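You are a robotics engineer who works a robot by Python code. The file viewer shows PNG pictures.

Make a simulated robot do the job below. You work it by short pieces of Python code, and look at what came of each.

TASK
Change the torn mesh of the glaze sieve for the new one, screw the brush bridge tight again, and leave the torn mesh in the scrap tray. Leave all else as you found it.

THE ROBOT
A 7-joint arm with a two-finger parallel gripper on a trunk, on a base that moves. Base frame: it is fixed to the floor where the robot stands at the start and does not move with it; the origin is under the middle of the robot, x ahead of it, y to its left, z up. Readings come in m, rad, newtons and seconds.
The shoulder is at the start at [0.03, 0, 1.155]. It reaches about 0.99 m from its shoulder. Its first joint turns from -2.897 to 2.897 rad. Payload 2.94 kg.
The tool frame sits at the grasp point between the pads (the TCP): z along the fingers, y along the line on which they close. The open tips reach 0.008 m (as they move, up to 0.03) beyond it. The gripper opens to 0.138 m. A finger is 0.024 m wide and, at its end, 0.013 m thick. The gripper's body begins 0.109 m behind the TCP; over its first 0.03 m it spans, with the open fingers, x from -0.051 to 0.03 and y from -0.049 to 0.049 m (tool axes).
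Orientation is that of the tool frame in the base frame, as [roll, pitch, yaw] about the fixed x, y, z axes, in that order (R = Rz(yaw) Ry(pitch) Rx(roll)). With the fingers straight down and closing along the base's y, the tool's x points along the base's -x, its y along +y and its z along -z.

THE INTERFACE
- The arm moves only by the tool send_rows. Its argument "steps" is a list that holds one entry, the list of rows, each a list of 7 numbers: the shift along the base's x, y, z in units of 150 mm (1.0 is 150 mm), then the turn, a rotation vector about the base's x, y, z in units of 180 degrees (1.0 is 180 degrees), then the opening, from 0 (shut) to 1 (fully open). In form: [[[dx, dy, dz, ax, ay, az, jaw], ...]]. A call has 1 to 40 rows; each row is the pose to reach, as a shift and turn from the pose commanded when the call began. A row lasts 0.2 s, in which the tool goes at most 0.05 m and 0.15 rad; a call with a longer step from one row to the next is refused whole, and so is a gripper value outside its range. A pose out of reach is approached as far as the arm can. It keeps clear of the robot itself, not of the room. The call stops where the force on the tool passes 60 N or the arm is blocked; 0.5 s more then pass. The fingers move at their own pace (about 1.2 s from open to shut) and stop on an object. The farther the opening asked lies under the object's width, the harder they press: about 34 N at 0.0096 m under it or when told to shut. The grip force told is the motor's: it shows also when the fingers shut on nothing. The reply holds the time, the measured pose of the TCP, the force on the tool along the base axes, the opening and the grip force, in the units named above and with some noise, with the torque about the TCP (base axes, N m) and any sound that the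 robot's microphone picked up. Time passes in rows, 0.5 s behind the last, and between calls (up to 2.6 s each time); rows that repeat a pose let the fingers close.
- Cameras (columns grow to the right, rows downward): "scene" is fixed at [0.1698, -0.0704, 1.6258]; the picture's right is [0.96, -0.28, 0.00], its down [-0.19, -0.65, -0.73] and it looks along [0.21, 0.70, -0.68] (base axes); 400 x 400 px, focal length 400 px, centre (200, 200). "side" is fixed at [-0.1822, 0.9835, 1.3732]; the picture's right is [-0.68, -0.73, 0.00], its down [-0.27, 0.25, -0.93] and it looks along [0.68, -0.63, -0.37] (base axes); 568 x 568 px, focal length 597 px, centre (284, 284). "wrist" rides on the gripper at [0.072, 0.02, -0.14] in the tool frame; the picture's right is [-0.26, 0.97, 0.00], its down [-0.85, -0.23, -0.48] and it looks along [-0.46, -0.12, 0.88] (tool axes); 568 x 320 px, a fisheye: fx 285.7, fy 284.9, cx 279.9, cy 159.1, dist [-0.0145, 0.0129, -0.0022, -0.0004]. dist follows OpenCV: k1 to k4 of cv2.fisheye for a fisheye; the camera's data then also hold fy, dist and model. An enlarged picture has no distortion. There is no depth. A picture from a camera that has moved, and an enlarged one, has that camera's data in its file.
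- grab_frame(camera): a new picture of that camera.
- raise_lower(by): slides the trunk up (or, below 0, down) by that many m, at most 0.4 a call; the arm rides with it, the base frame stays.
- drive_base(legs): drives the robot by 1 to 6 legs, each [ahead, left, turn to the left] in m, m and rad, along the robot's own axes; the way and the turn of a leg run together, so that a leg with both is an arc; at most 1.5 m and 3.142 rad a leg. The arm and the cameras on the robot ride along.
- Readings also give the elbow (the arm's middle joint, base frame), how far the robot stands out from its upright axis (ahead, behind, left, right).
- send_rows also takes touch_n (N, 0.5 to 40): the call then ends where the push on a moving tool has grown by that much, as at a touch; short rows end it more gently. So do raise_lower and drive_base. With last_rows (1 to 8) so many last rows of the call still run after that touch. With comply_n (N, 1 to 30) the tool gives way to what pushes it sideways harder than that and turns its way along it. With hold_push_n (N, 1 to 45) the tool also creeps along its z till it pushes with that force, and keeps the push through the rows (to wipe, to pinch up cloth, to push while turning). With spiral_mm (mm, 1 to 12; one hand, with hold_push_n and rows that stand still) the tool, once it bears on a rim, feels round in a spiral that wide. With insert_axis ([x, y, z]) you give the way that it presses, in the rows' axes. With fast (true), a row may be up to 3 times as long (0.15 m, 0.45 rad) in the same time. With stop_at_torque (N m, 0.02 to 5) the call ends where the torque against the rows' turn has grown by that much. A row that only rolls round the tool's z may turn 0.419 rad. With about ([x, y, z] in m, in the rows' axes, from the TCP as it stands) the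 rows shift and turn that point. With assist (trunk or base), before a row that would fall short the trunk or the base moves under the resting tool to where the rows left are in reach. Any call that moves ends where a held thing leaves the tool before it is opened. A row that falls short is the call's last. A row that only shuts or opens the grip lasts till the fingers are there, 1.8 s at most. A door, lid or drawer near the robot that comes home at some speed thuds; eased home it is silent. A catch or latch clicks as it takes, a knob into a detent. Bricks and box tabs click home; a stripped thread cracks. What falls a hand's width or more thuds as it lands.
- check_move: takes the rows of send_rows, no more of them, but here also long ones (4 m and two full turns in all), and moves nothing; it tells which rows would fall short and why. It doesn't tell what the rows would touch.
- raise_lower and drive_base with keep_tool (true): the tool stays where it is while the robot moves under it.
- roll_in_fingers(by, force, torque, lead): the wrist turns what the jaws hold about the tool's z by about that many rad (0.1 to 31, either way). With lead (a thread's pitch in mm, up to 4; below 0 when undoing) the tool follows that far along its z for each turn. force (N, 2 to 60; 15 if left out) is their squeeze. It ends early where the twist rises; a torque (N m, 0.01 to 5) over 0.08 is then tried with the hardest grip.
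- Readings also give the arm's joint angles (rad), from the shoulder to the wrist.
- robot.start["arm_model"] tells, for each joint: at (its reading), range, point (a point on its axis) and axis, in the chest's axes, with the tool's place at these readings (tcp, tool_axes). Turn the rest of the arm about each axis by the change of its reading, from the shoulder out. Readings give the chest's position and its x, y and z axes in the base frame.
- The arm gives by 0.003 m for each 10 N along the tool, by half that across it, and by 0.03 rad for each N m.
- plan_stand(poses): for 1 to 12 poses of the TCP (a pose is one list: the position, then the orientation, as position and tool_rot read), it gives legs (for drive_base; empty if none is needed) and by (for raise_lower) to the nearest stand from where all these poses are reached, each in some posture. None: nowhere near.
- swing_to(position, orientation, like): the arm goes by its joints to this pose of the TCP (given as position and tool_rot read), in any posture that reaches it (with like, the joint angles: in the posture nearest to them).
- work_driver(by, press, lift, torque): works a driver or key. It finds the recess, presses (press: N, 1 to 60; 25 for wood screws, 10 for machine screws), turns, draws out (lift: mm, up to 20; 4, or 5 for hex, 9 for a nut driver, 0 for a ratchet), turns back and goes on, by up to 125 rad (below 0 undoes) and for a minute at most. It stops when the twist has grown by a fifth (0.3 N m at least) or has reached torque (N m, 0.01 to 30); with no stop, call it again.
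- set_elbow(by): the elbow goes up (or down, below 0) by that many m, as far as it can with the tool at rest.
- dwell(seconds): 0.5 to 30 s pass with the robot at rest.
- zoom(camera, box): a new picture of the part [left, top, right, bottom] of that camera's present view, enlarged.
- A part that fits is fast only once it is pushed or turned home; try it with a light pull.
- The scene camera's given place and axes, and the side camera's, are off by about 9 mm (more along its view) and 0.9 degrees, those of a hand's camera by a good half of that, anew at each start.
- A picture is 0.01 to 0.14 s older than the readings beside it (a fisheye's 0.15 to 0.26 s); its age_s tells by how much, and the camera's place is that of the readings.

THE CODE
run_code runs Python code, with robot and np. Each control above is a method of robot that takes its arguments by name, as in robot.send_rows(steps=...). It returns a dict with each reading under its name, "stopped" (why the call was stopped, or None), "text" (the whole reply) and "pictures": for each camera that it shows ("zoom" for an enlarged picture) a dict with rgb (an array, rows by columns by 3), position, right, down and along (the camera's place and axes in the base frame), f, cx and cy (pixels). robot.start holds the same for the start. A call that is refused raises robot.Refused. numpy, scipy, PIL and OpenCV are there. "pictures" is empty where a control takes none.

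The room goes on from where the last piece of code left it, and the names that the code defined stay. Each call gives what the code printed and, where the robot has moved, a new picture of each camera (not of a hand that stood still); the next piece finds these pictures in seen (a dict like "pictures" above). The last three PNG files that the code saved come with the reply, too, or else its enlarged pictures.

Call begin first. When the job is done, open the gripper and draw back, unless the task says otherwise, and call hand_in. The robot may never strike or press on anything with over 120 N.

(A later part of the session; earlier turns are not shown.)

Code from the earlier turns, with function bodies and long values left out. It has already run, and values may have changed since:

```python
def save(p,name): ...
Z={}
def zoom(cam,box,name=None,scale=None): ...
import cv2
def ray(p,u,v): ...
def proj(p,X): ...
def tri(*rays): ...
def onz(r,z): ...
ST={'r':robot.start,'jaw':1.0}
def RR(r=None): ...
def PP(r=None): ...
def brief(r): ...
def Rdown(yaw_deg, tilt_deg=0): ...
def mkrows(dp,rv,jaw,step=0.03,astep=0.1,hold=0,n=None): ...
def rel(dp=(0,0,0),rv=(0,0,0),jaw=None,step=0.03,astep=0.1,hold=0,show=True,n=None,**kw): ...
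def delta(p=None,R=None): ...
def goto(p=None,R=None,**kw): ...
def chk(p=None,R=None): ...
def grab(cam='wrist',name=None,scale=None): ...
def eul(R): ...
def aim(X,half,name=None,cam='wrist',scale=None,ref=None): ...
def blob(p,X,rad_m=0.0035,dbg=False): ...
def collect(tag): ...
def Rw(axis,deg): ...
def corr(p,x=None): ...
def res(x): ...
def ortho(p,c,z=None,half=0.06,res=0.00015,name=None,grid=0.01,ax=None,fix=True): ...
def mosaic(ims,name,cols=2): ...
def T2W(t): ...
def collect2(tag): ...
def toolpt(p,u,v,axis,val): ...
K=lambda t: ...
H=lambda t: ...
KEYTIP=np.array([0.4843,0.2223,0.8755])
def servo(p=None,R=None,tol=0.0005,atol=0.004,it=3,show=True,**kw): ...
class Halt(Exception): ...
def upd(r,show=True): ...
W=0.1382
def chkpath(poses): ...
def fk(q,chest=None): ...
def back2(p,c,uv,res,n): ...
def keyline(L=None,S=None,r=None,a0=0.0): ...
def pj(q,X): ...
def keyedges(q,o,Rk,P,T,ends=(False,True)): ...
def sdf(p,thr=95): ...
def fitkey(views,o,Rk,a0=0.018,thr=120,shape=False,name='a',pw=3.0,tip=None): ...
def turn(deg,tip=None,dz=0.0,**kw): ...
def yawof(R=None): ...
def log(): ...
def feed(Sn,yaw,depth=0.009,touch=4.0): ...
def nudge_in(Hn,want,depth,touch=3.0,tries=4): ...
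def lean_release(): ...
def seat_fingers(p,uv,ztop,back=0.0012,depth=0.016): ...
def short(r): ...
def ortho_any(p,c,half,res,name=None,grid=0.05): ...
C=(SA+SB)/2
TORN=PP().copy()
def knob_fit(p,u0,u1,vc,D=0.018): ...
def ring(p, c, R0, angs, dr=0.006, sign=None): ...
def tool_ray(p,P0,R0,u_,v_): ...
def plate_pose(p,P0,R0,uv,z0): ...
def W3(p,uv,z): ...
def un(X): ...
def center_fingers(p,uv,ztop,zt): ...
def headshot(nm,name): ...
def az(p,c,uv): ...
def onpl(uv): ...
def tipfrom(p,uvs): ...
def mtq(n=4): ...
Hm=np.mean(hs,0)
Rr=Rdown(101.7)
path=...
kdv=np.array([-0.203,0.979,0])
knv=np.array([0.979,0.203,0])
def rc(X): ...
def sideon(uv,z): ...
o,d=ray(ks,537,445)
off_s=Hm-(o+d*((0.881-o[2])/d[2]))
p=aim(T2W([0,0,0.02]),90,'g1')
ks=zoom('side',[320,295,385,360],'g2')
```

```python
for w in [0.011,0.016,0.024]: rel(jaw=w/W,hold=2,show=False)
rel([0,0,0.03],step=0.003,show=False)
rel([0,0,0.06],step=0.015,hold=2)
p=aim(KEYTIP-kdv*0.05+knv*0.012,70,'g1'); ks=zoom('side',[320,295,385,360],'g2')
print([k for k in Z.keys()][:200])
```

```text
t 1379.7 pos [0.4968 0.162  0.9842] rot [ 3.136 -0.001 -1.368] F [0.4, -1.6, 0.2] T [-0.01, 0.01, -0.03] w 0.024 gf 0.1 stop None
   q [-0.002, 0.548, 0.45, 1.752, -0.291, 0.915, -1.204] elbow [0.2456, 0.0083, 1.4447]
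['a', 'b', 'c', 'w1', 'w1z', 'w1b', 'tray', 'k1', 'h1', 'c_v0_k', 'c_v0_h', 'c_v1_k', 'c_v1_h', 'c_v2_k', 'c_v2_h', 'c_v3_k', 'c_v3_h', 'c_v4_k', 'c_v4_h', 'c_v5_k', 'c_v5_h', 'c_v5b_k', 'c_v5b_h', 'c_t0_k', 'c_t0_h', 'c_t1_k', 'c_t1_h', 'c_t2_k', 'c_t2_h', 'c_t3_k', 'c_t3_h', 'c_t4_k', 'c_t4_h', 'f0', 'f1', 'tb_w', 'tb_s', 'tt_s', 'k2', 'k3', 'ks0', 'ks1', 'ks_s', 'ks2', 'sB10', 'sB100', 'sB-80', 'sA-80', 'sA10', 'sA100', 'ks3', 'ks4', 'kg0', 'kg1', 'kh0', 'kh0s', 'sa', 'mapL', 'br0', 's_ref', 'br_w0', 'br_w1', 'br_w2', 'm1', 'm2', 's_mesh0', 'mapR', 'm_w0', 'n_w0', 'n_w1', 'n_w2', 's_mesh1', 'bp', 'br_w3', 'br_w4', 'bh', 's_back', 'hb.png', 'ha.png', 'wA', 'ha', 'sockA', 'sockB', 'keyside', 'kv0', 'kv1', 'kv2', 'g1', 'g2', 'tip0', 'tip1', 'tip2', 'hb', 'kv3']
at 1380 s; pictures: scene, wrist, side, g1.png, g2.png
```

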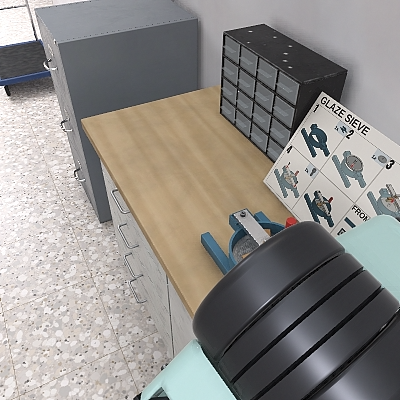

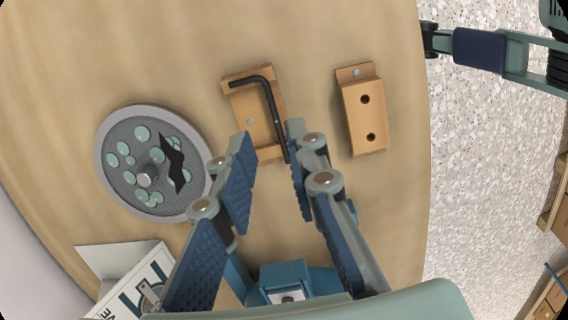

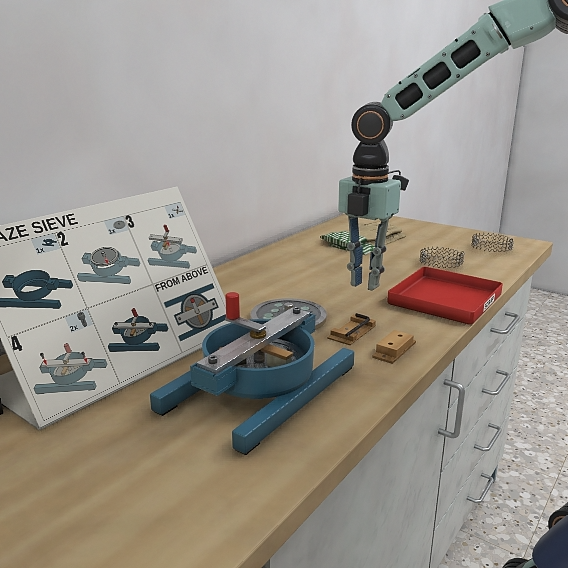

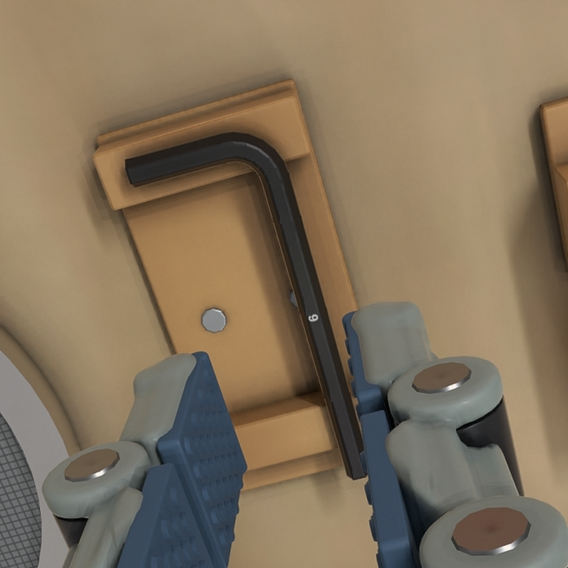

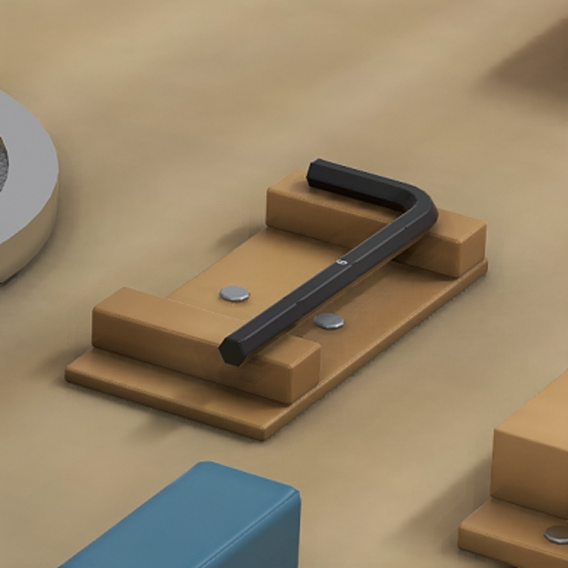

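```python
rel([0,0,0.06],step=0.02,show=False)
Rv=Rdown(12)
goto([0.56,0.02,1.10],Rdown(60),astep=0.1,show=False)
goto([0.60,-0.06,1.10],Rv,astep=0.1,hold=3)
pf=robot.grab_frame(camera='wrist')['pictures']['wrist']
im=ortho_any(pf,[0.48,-0.08,0.888],0.2,0.0005,name='traymap')
pt=aim(np.array([0.47,-0.10,0.888]),130,'trayz')
```

```text
t 1385.3 pos [ 0.6026 -0.0591  1.0999] rot [-3.141  0.    -2.933] F [-0.4, -0.1, -0.5] T [0.01, 0.03, -0.01] w 0.024 gf 0.0 stop None
   q [0.15, 0.59, 0.093, 1.255, -0.052, 1.299, -0.274] elbow [0.2577, -0.0375, 1.4365]
at 1385 s; pictures: scene, wrist, side, traymap.png, trayz.png
```

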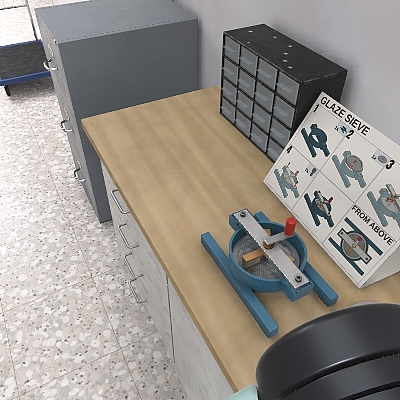

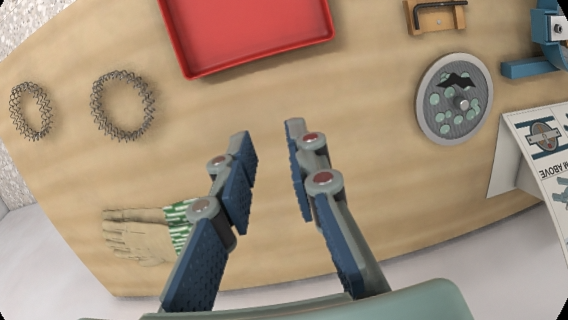

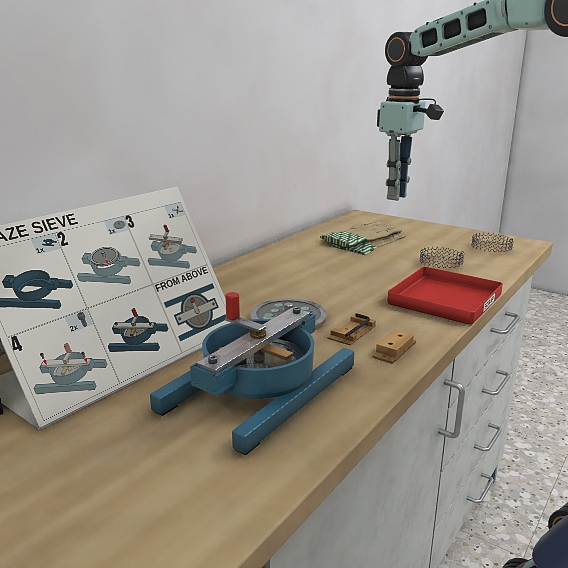

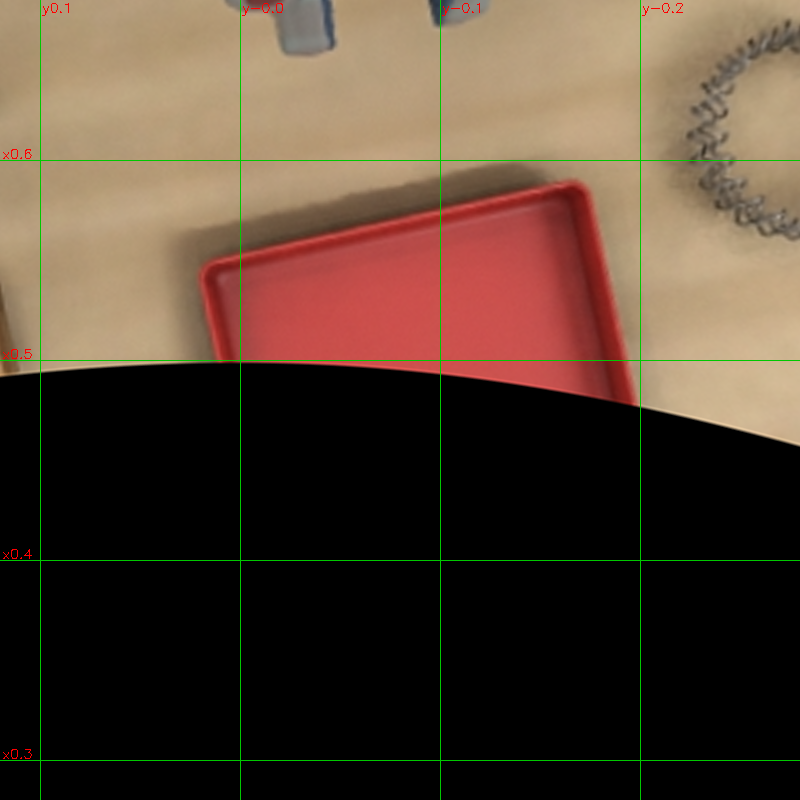

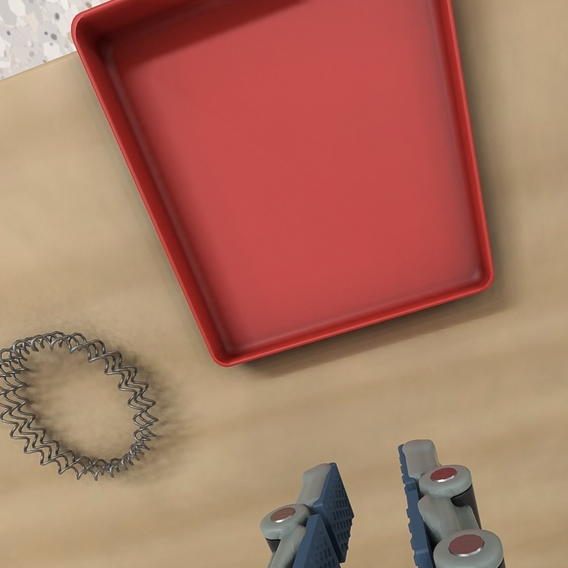

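```python
goto([0.51,-0.08,1.10],Rv,hold=3)
pf=robot.grab_frame(camera='wrist')['pictures']['wrist']
im=ortho_any(pf,[0.48,-0.08,0.888],0.2,0.0005,name='traymap')
```

```text
t 1386.8 pos [ 0.5088 -0.0818  1.1007] rot [-3.14   0.001 -2.932] F [0.1, 0.2, -0.8] T [-0.01, 0.0, 0.02] w 0.024 gf 0.1 stop None
   q [0.222, 0.339, 0.082, 1.651, -0.03, 1.152, -0.347] elbow [0.1814, -0.0316, 1.4825]
at 1387 s; pictures: scene, wrist, side, traymap.png
```

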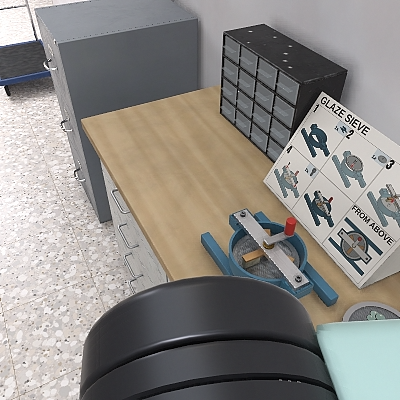

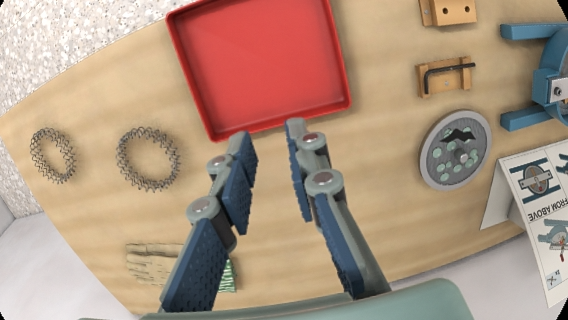

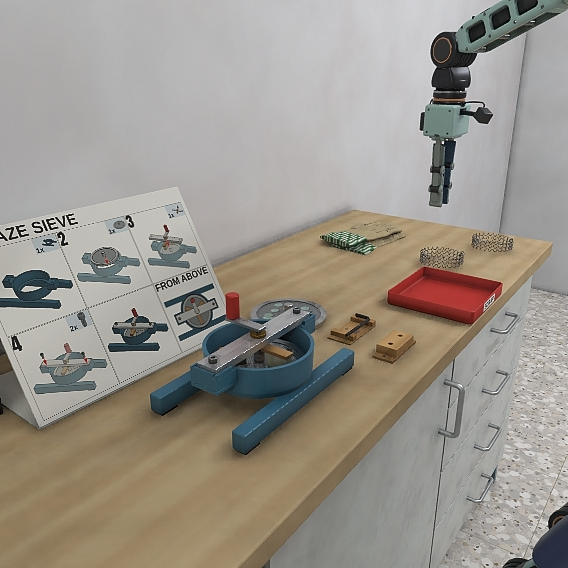

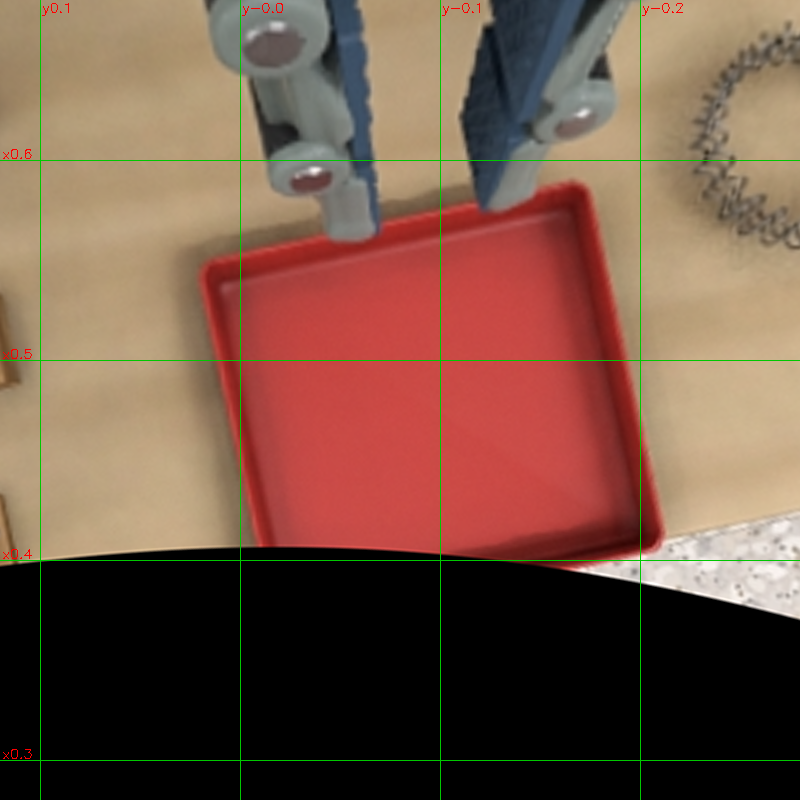

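```python
TRAY=np.array([0.4775,-0.0958]); print(TORN)
Tp=TORN[0] if isinstance(TORN,tuple) else TORN
Tp=np.array(Tp,float)
chkpath([(Tp+[0,0,0.15],Rv),(Tp,Rv)])
goto(Tp+[0,0,0.15],Rv,jaw=0.034/W,show=False)
goto(Tp+[0,0,0.035],Rv,step=0.015,hold=3)
p=aim(np.array([Tp[0],Tp[1],0.887]),60,'g1')
print(proj(corr(p),np.array([Tp[0],Tp[1],0.887])))
```

```text
[0.6403 0.2259 0.9011]
7 every row is in reach
t 1392.1 pos [0.6423 0.2262 0.9368] rot [-3.14   0.    -2.932] F [0.5, -0.1, -0.3] T [-0.02, -0.01, -0.03] w 0.034 gf 0.2 stop None
   q [-0.304, 1.0, 0.131, 0.997, -0.12, 1.15, 0.209] elbow [0.3342, 0.0935, 1.3204]
[246.9444 318.9405]
at 1392 s; pictures: scene, wrist, side, g1.png
```

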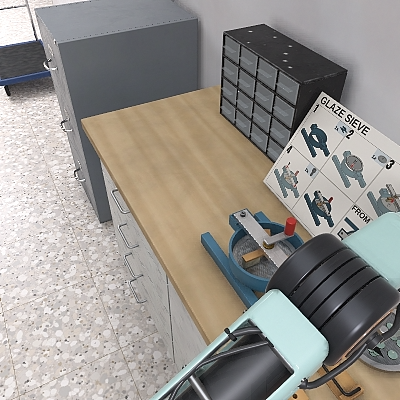

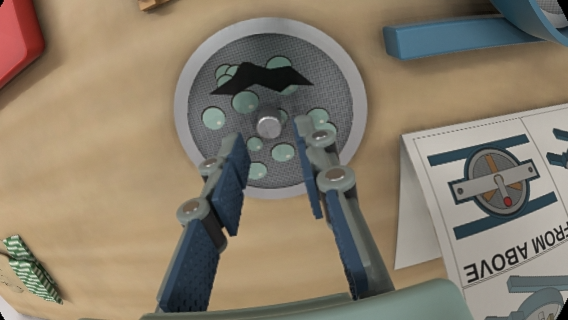

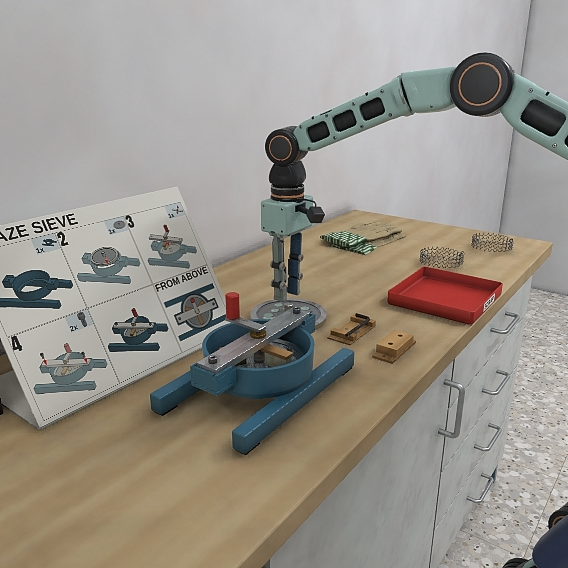

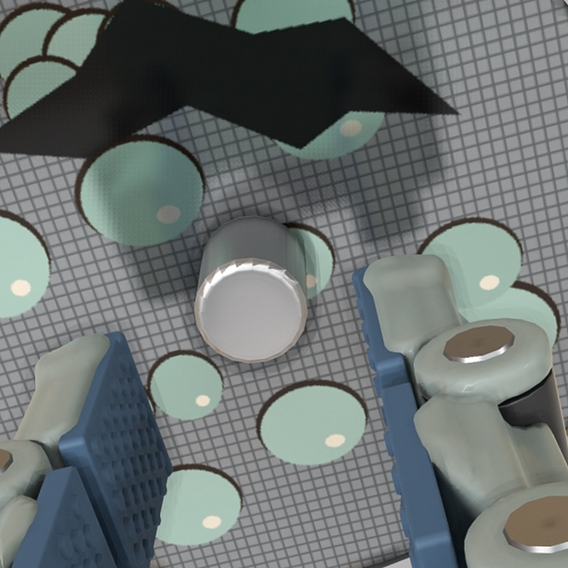

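```python
Kx=onz(ray(corr(p),251,311),0.887); print(Kx)
tg=np.array([Kx[0],Kx[1],Tp[2]])-0.001*RR()[:,1]
goto(tg+[0,0,0.012],Rv,step=0.004,hold=1,show=False)
goto(tg,Rv,step=0.002,touch_n=3,hold=2)
rel(jaw=0.024/W,hold=2,show=False)
rel(jaw=0.0,hold=5)
rel([0,0,0.015],step=0.002,hold=4); print(ST['r'].get('mean force'))
ks=zoom('side',[235,260,345,370],'g2')
```

```text
[0.639  0.2267 0.887 ]
t 1395.6 pos [0.6411 0.2244 0.9006] rot [-3.14   0.    -2.932] F [0.1, -0.6, 0.3] T [-0.02, -0.01, 0.02] w 0.034 gf 0.1 stop None
   q [-0.304, 1.037, 0.126, 1.031, -0.122, 1.08, 0.211] elbow [0.3425, 0.0973, 1.3084]
t 1398.3 pos [0.6412 0.2245 0.9004] rot [-3.14   0.    -2.932] F [0.3, -0.6, -0.9] T [0.0, 0.04, -0.02] w 0.0182 gf 33.6 stop None
   q [-0.304, 1.037, 0.126, 1.031, -0.122, 1.079, 0.211] elbow [0.3425, 0.0973, 1.3084]
t 1400.8 pos [0.6408 0.2267 0.9157] rot [-3.14   0.    -2.932] F [0.1, -0.3, -1.9] T [-0.01, 0.0, 0.01] w 0.0182 gf 33.9 stop None
   q [-0.304, 1.018, 0.127, 1.025, -0.12, 1.105, 0.209] elbow [0.3386, 0.0919, 1.3155]
[0.2, 0.04, -1.78]
at 1401 s; pictures: scene, wrist, side, g2.png
```

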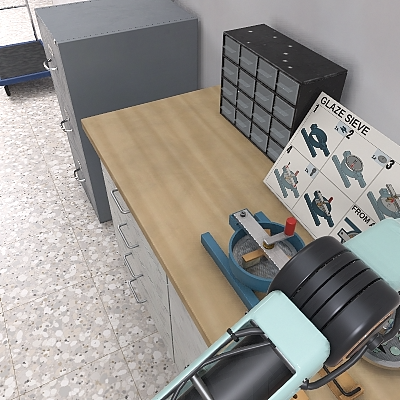

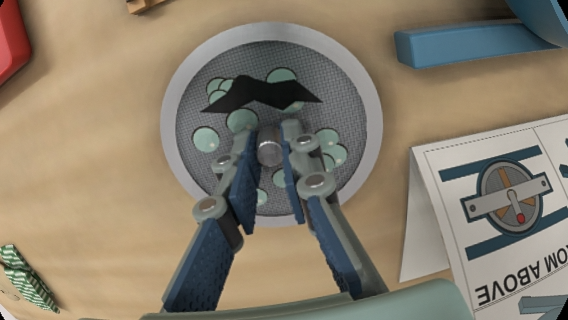

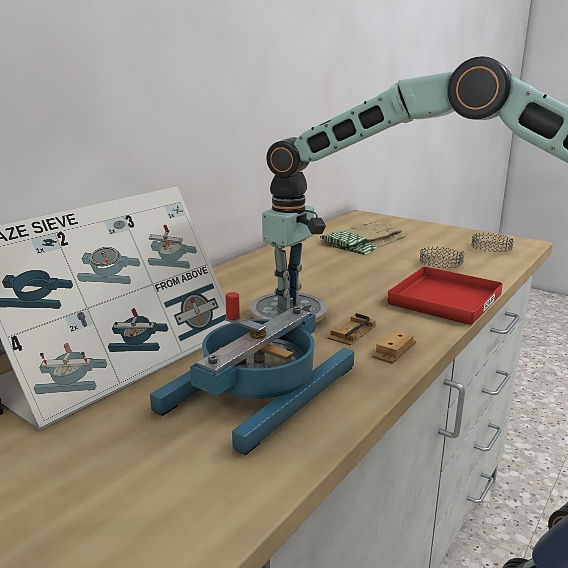

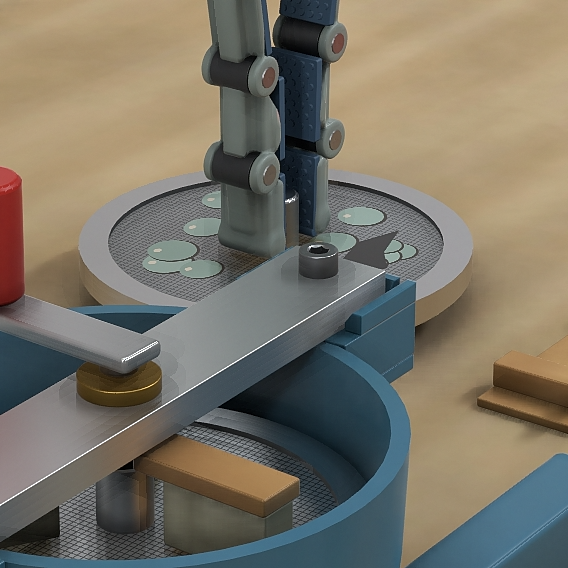

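```python
goto([0.64,0.21,0.97],Rv,step=0.01,show=False)
goto([0.62,0.06,0.97],Rv,step=0.018,show=False)
goto([TRAY[0]+0.002,TRAY[1]-0.001,0.97],Rv,step=0.018,hold=1,show=False)
goto([TRAY[0]+0.002,TRAY[1]-0.001,0.938],Rv,step=0.005,hold=3,touch_n=4)
pf=robot.grab_frame(camera='wrist')['pictures']['wrist']
im=ortho_any(pf,[0.48,-0.09,0.895],0.14,0.0004,name='traymap')
ks=zoom('side',[380,225,510,355],'g2')
```

```text
t 1409.6 pos [ 0.4793 -0.0962  0.9384] rot [-3.138  0.002 -2.934] F [-0.8, 0.0, -2.2] T [-0.02, -0.01, -0.01] w 0.0182 gf 33.9 stop None
   q [0.293, 0.506, 0.119, 1.927, -0.094, 0.71, -0.332] elbow [0.2274, -0.0594, 1.4524]
at 1410 s; pictures: scene, wrist, side, traymap.png, g2.png
```

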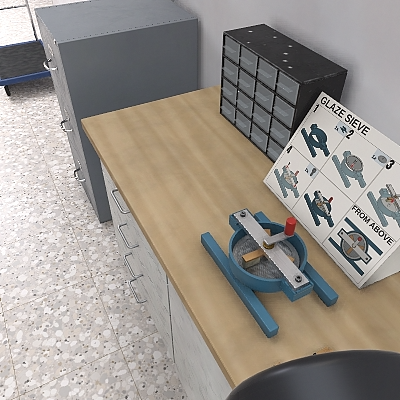

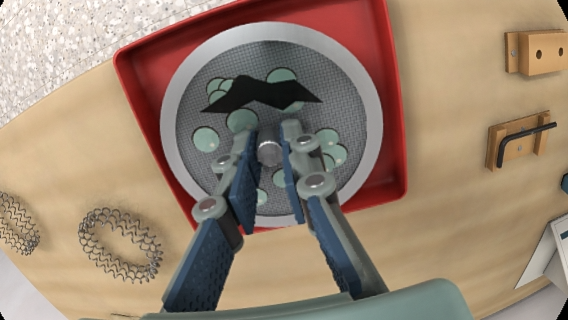

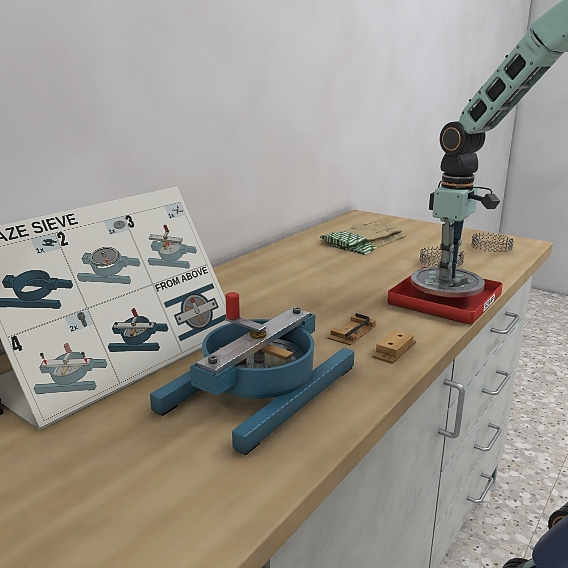

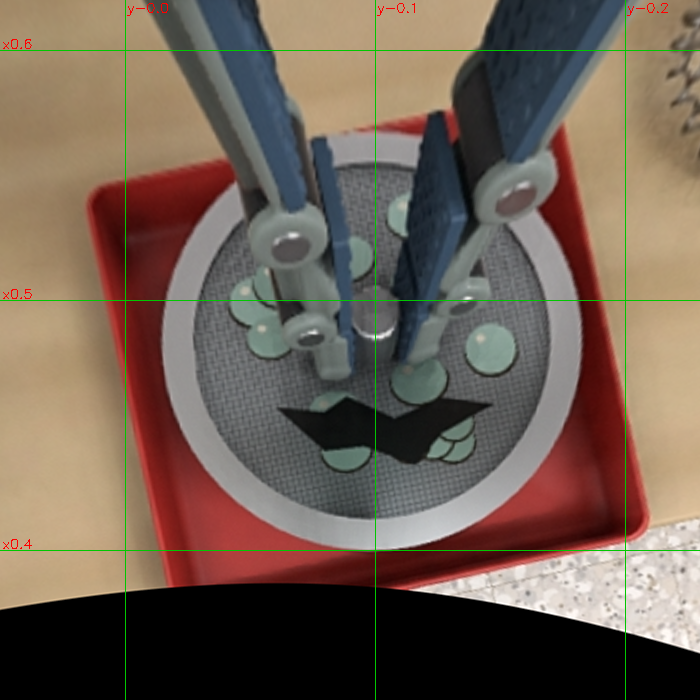

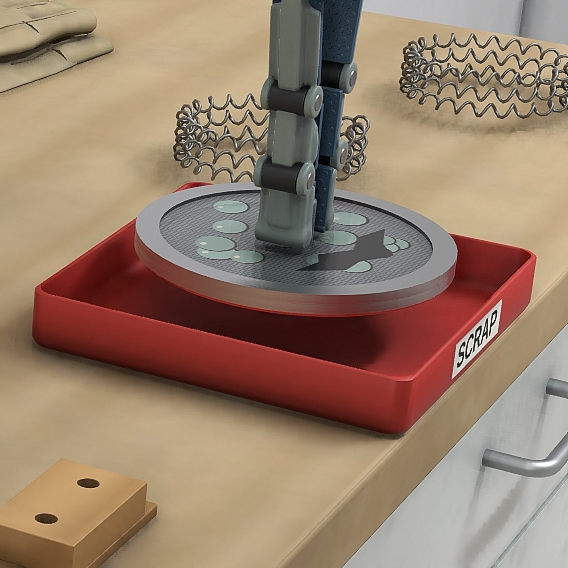

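```python
rel([-0.0008,0.0005,-0.025],step=0.002,touch_n=2.5,show=False); brief(ST['r'])
if not ST['r']['stopped']:
    rel([0,0,-0.016],step=0.0005,touch_n=2.5,show=False); brief(ST['r'])
r=robot.dwell(seconds=1.0); ST['r']=r; print(r['position'],r.get('mean force'))
ks=zoom('side',[380,225,510,355],'g2')
```

```text
t 1412.6 pos [ 0.4778 -0.0948  0.9131] rot [ 3.14  -0.008 -2.935] F [0.0, -0.2, -1.4] T [0.02, 0.02, -0.01] w 0.0182 gf 33.3 stop None
   q [0.286, 0.557, 0.112, 1.93, -0.101, 0.665, -0.325] elbow [0.2418, -0.0626, 1.4377]
t 1417.2 pos [ 0.4774 -0.0951  0.9052] rot [ 3.141 -0.005 -2.934] F [0.5, 0.1, 0.8] T [0.03, -0.04, 0.0] w 0.0182 gf 33.0 stop stopped in row 20: the force on the tool changed by as much as was asked; the commanded pose now lies on the row's line, as far along as the tool got
   q [0.284, 0.574, 0.11, 1.936, -0.103, 0.642, -0.323] elbow [0.2462, -0.0642, 1.438]
[0.4774, -0.0951, 0.9052] [0.18, -0.13, 0.19]
at 1418 s; pictures: scene, wrist, side, g2.png
```

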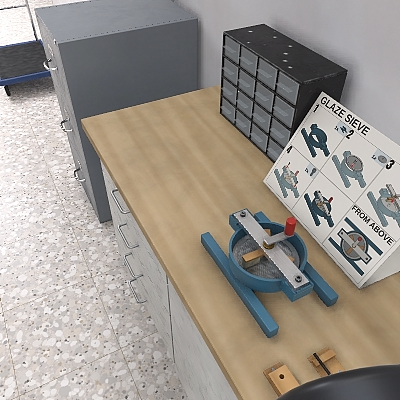

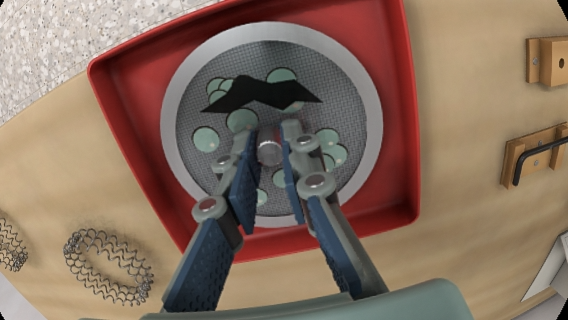

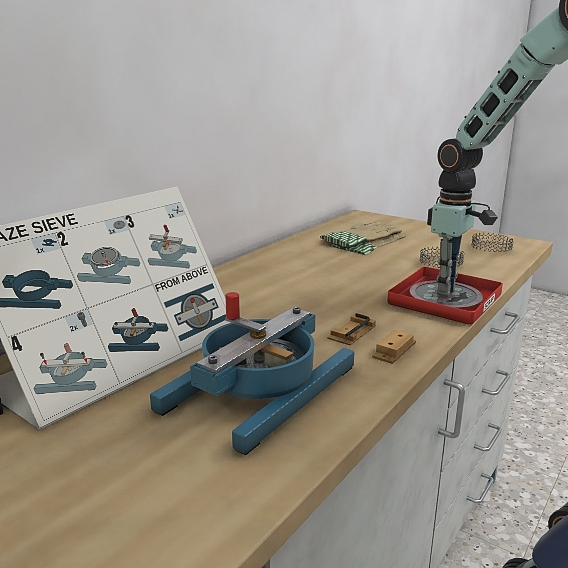

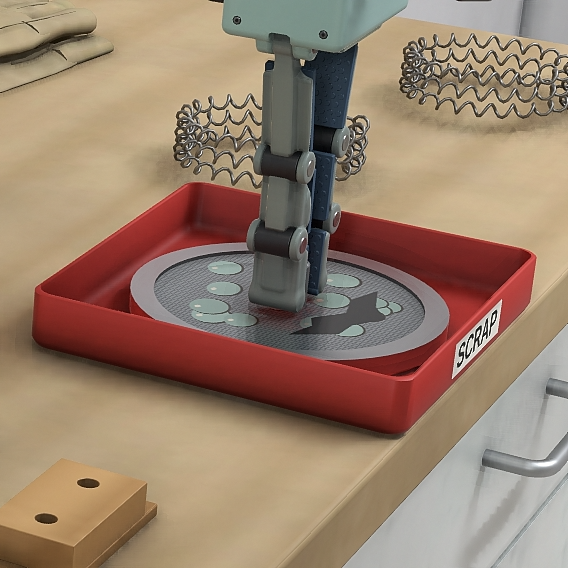

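```python
rel(jaw=0.026/W,hold=2,show=False); rel(jaw=0.04/W,hold=2,show=False)
rel([0,0,0.04],step=0.005,show=False)
rel([0,0,0.16],step=0.025,show=False)
# a look at the sieve from above, well clear of the crank
goto([0.47,0.33,1.16],Rdown(60),hold=3,show=False)
pv=aim(np.array([C[0],C[1],0.93]),110,'final_sieve')
sp=robot.start
print(np.round(sp['position'],3),sp['tool_rot'],sp['width'])
goto([0.36,0.0,1.16],Rdown(0),jaw=1.0,hold=3)
now=robot.grab_frame(camera='side')['pictures']['side']['rgb']; st=sp['pictures']['side']['rgb']
nsc=robot.grab_frame(camera='scene')['pictures']['scene']['rgb']; ssc=sp['pictures']['scene']['rgb']
mosaic([cv2.resize(st[160:480],None,fx=1.6,fy=1.6),cv2.resize(now[160:480],None,fx=1.6,fy=1.6)],'cmp_side',cols=1)
mosaic([cv2.resize(ssc,None,fx=1.5,fy=1.5),cv2.resize(nsc,None,fx=1.5,fy=1.5)],'cmp_scene')
```

```text
[0.045 0.481 1.16 ] [-3.073, -0.007, 3.076] 0.1382
t 1430.8 pos [0.3593 0.0007 1.1584] rot [ 3.138  0.009 -3.141] F [0.3, 0.3, 0.6] T [-0.04, 0.02, 0.0] w 0.1374 gf 0.2 stop None
   q [0.113, -0.134, 0.115, 2.044, 0.019, 1.223, -0.012] elbow [0.0157, -0.0001, 1.5166]
at 1431 s; pictures: scene, wrist, side, final_sieve.png, cmp_side.png, cmp_scene.png
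```

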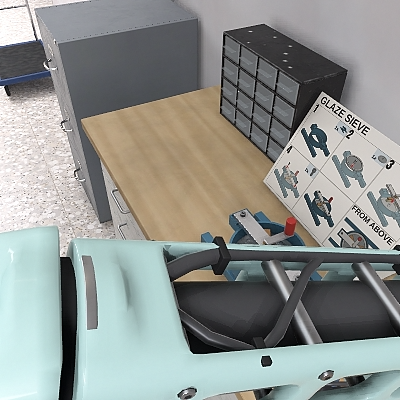

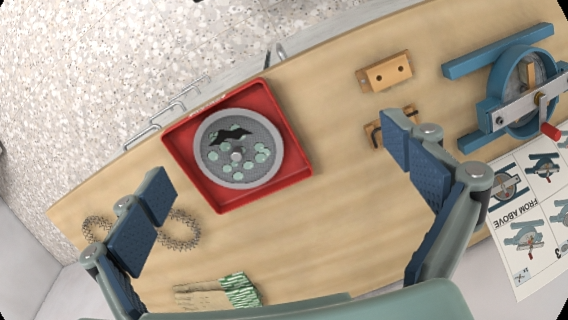

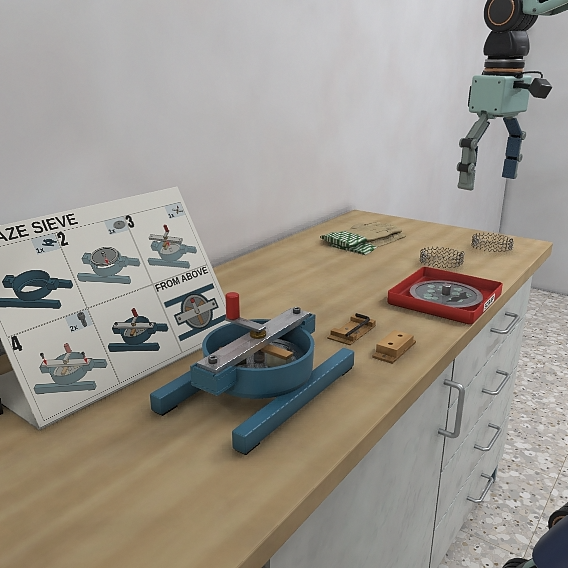

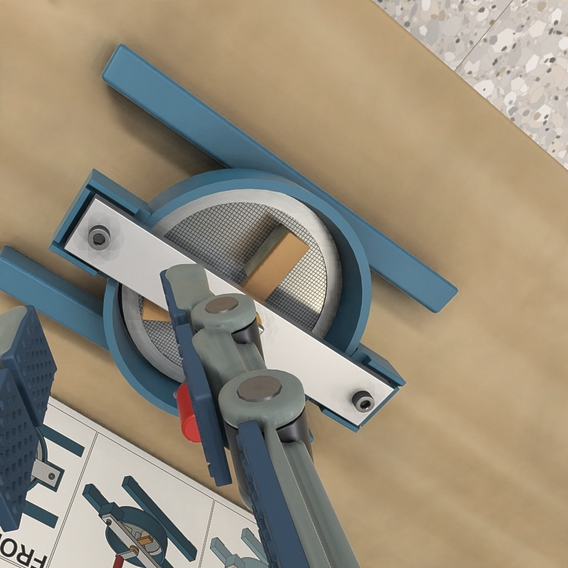

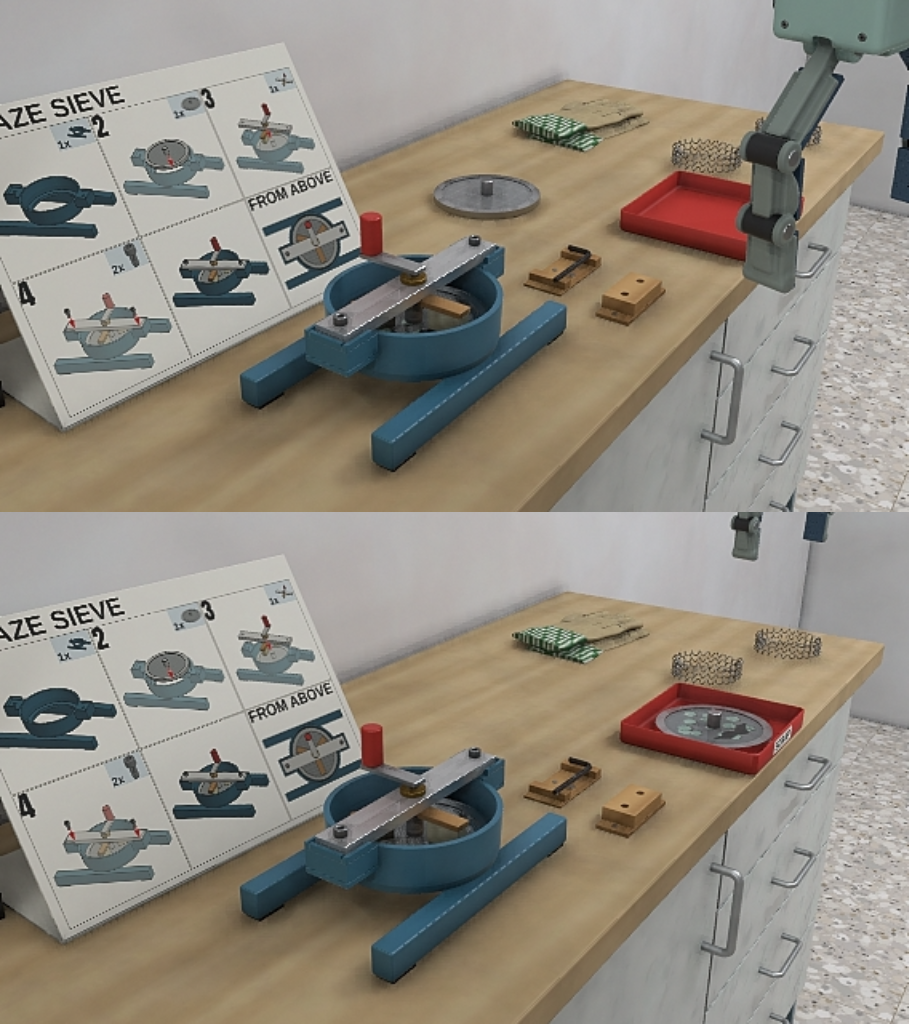

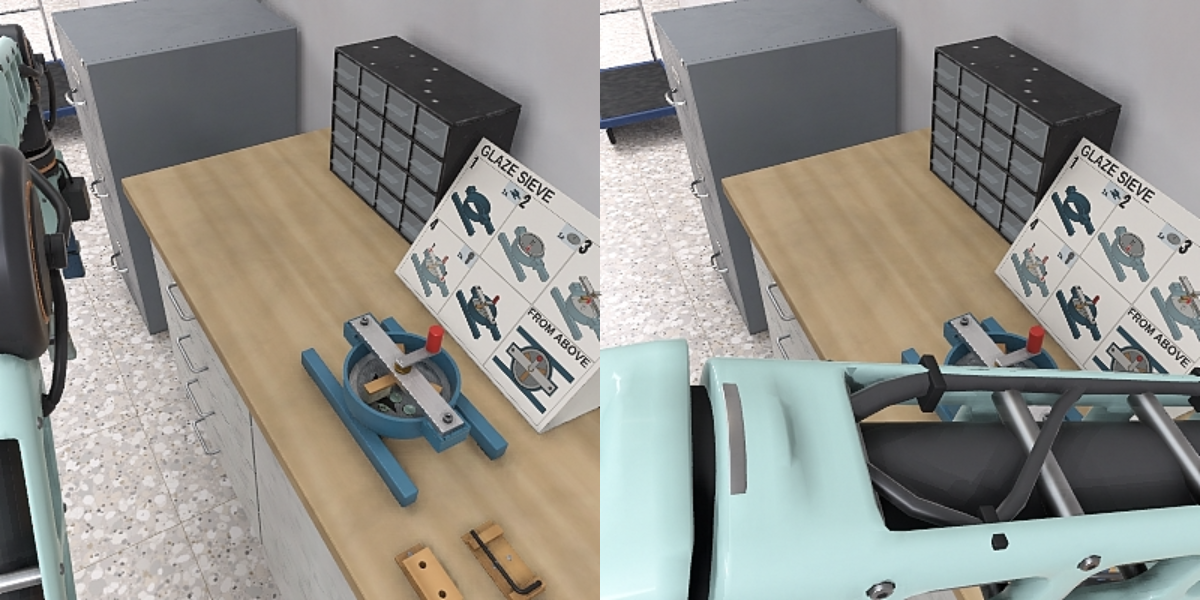

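Request:
hand_in()

```text
Handed in.
```

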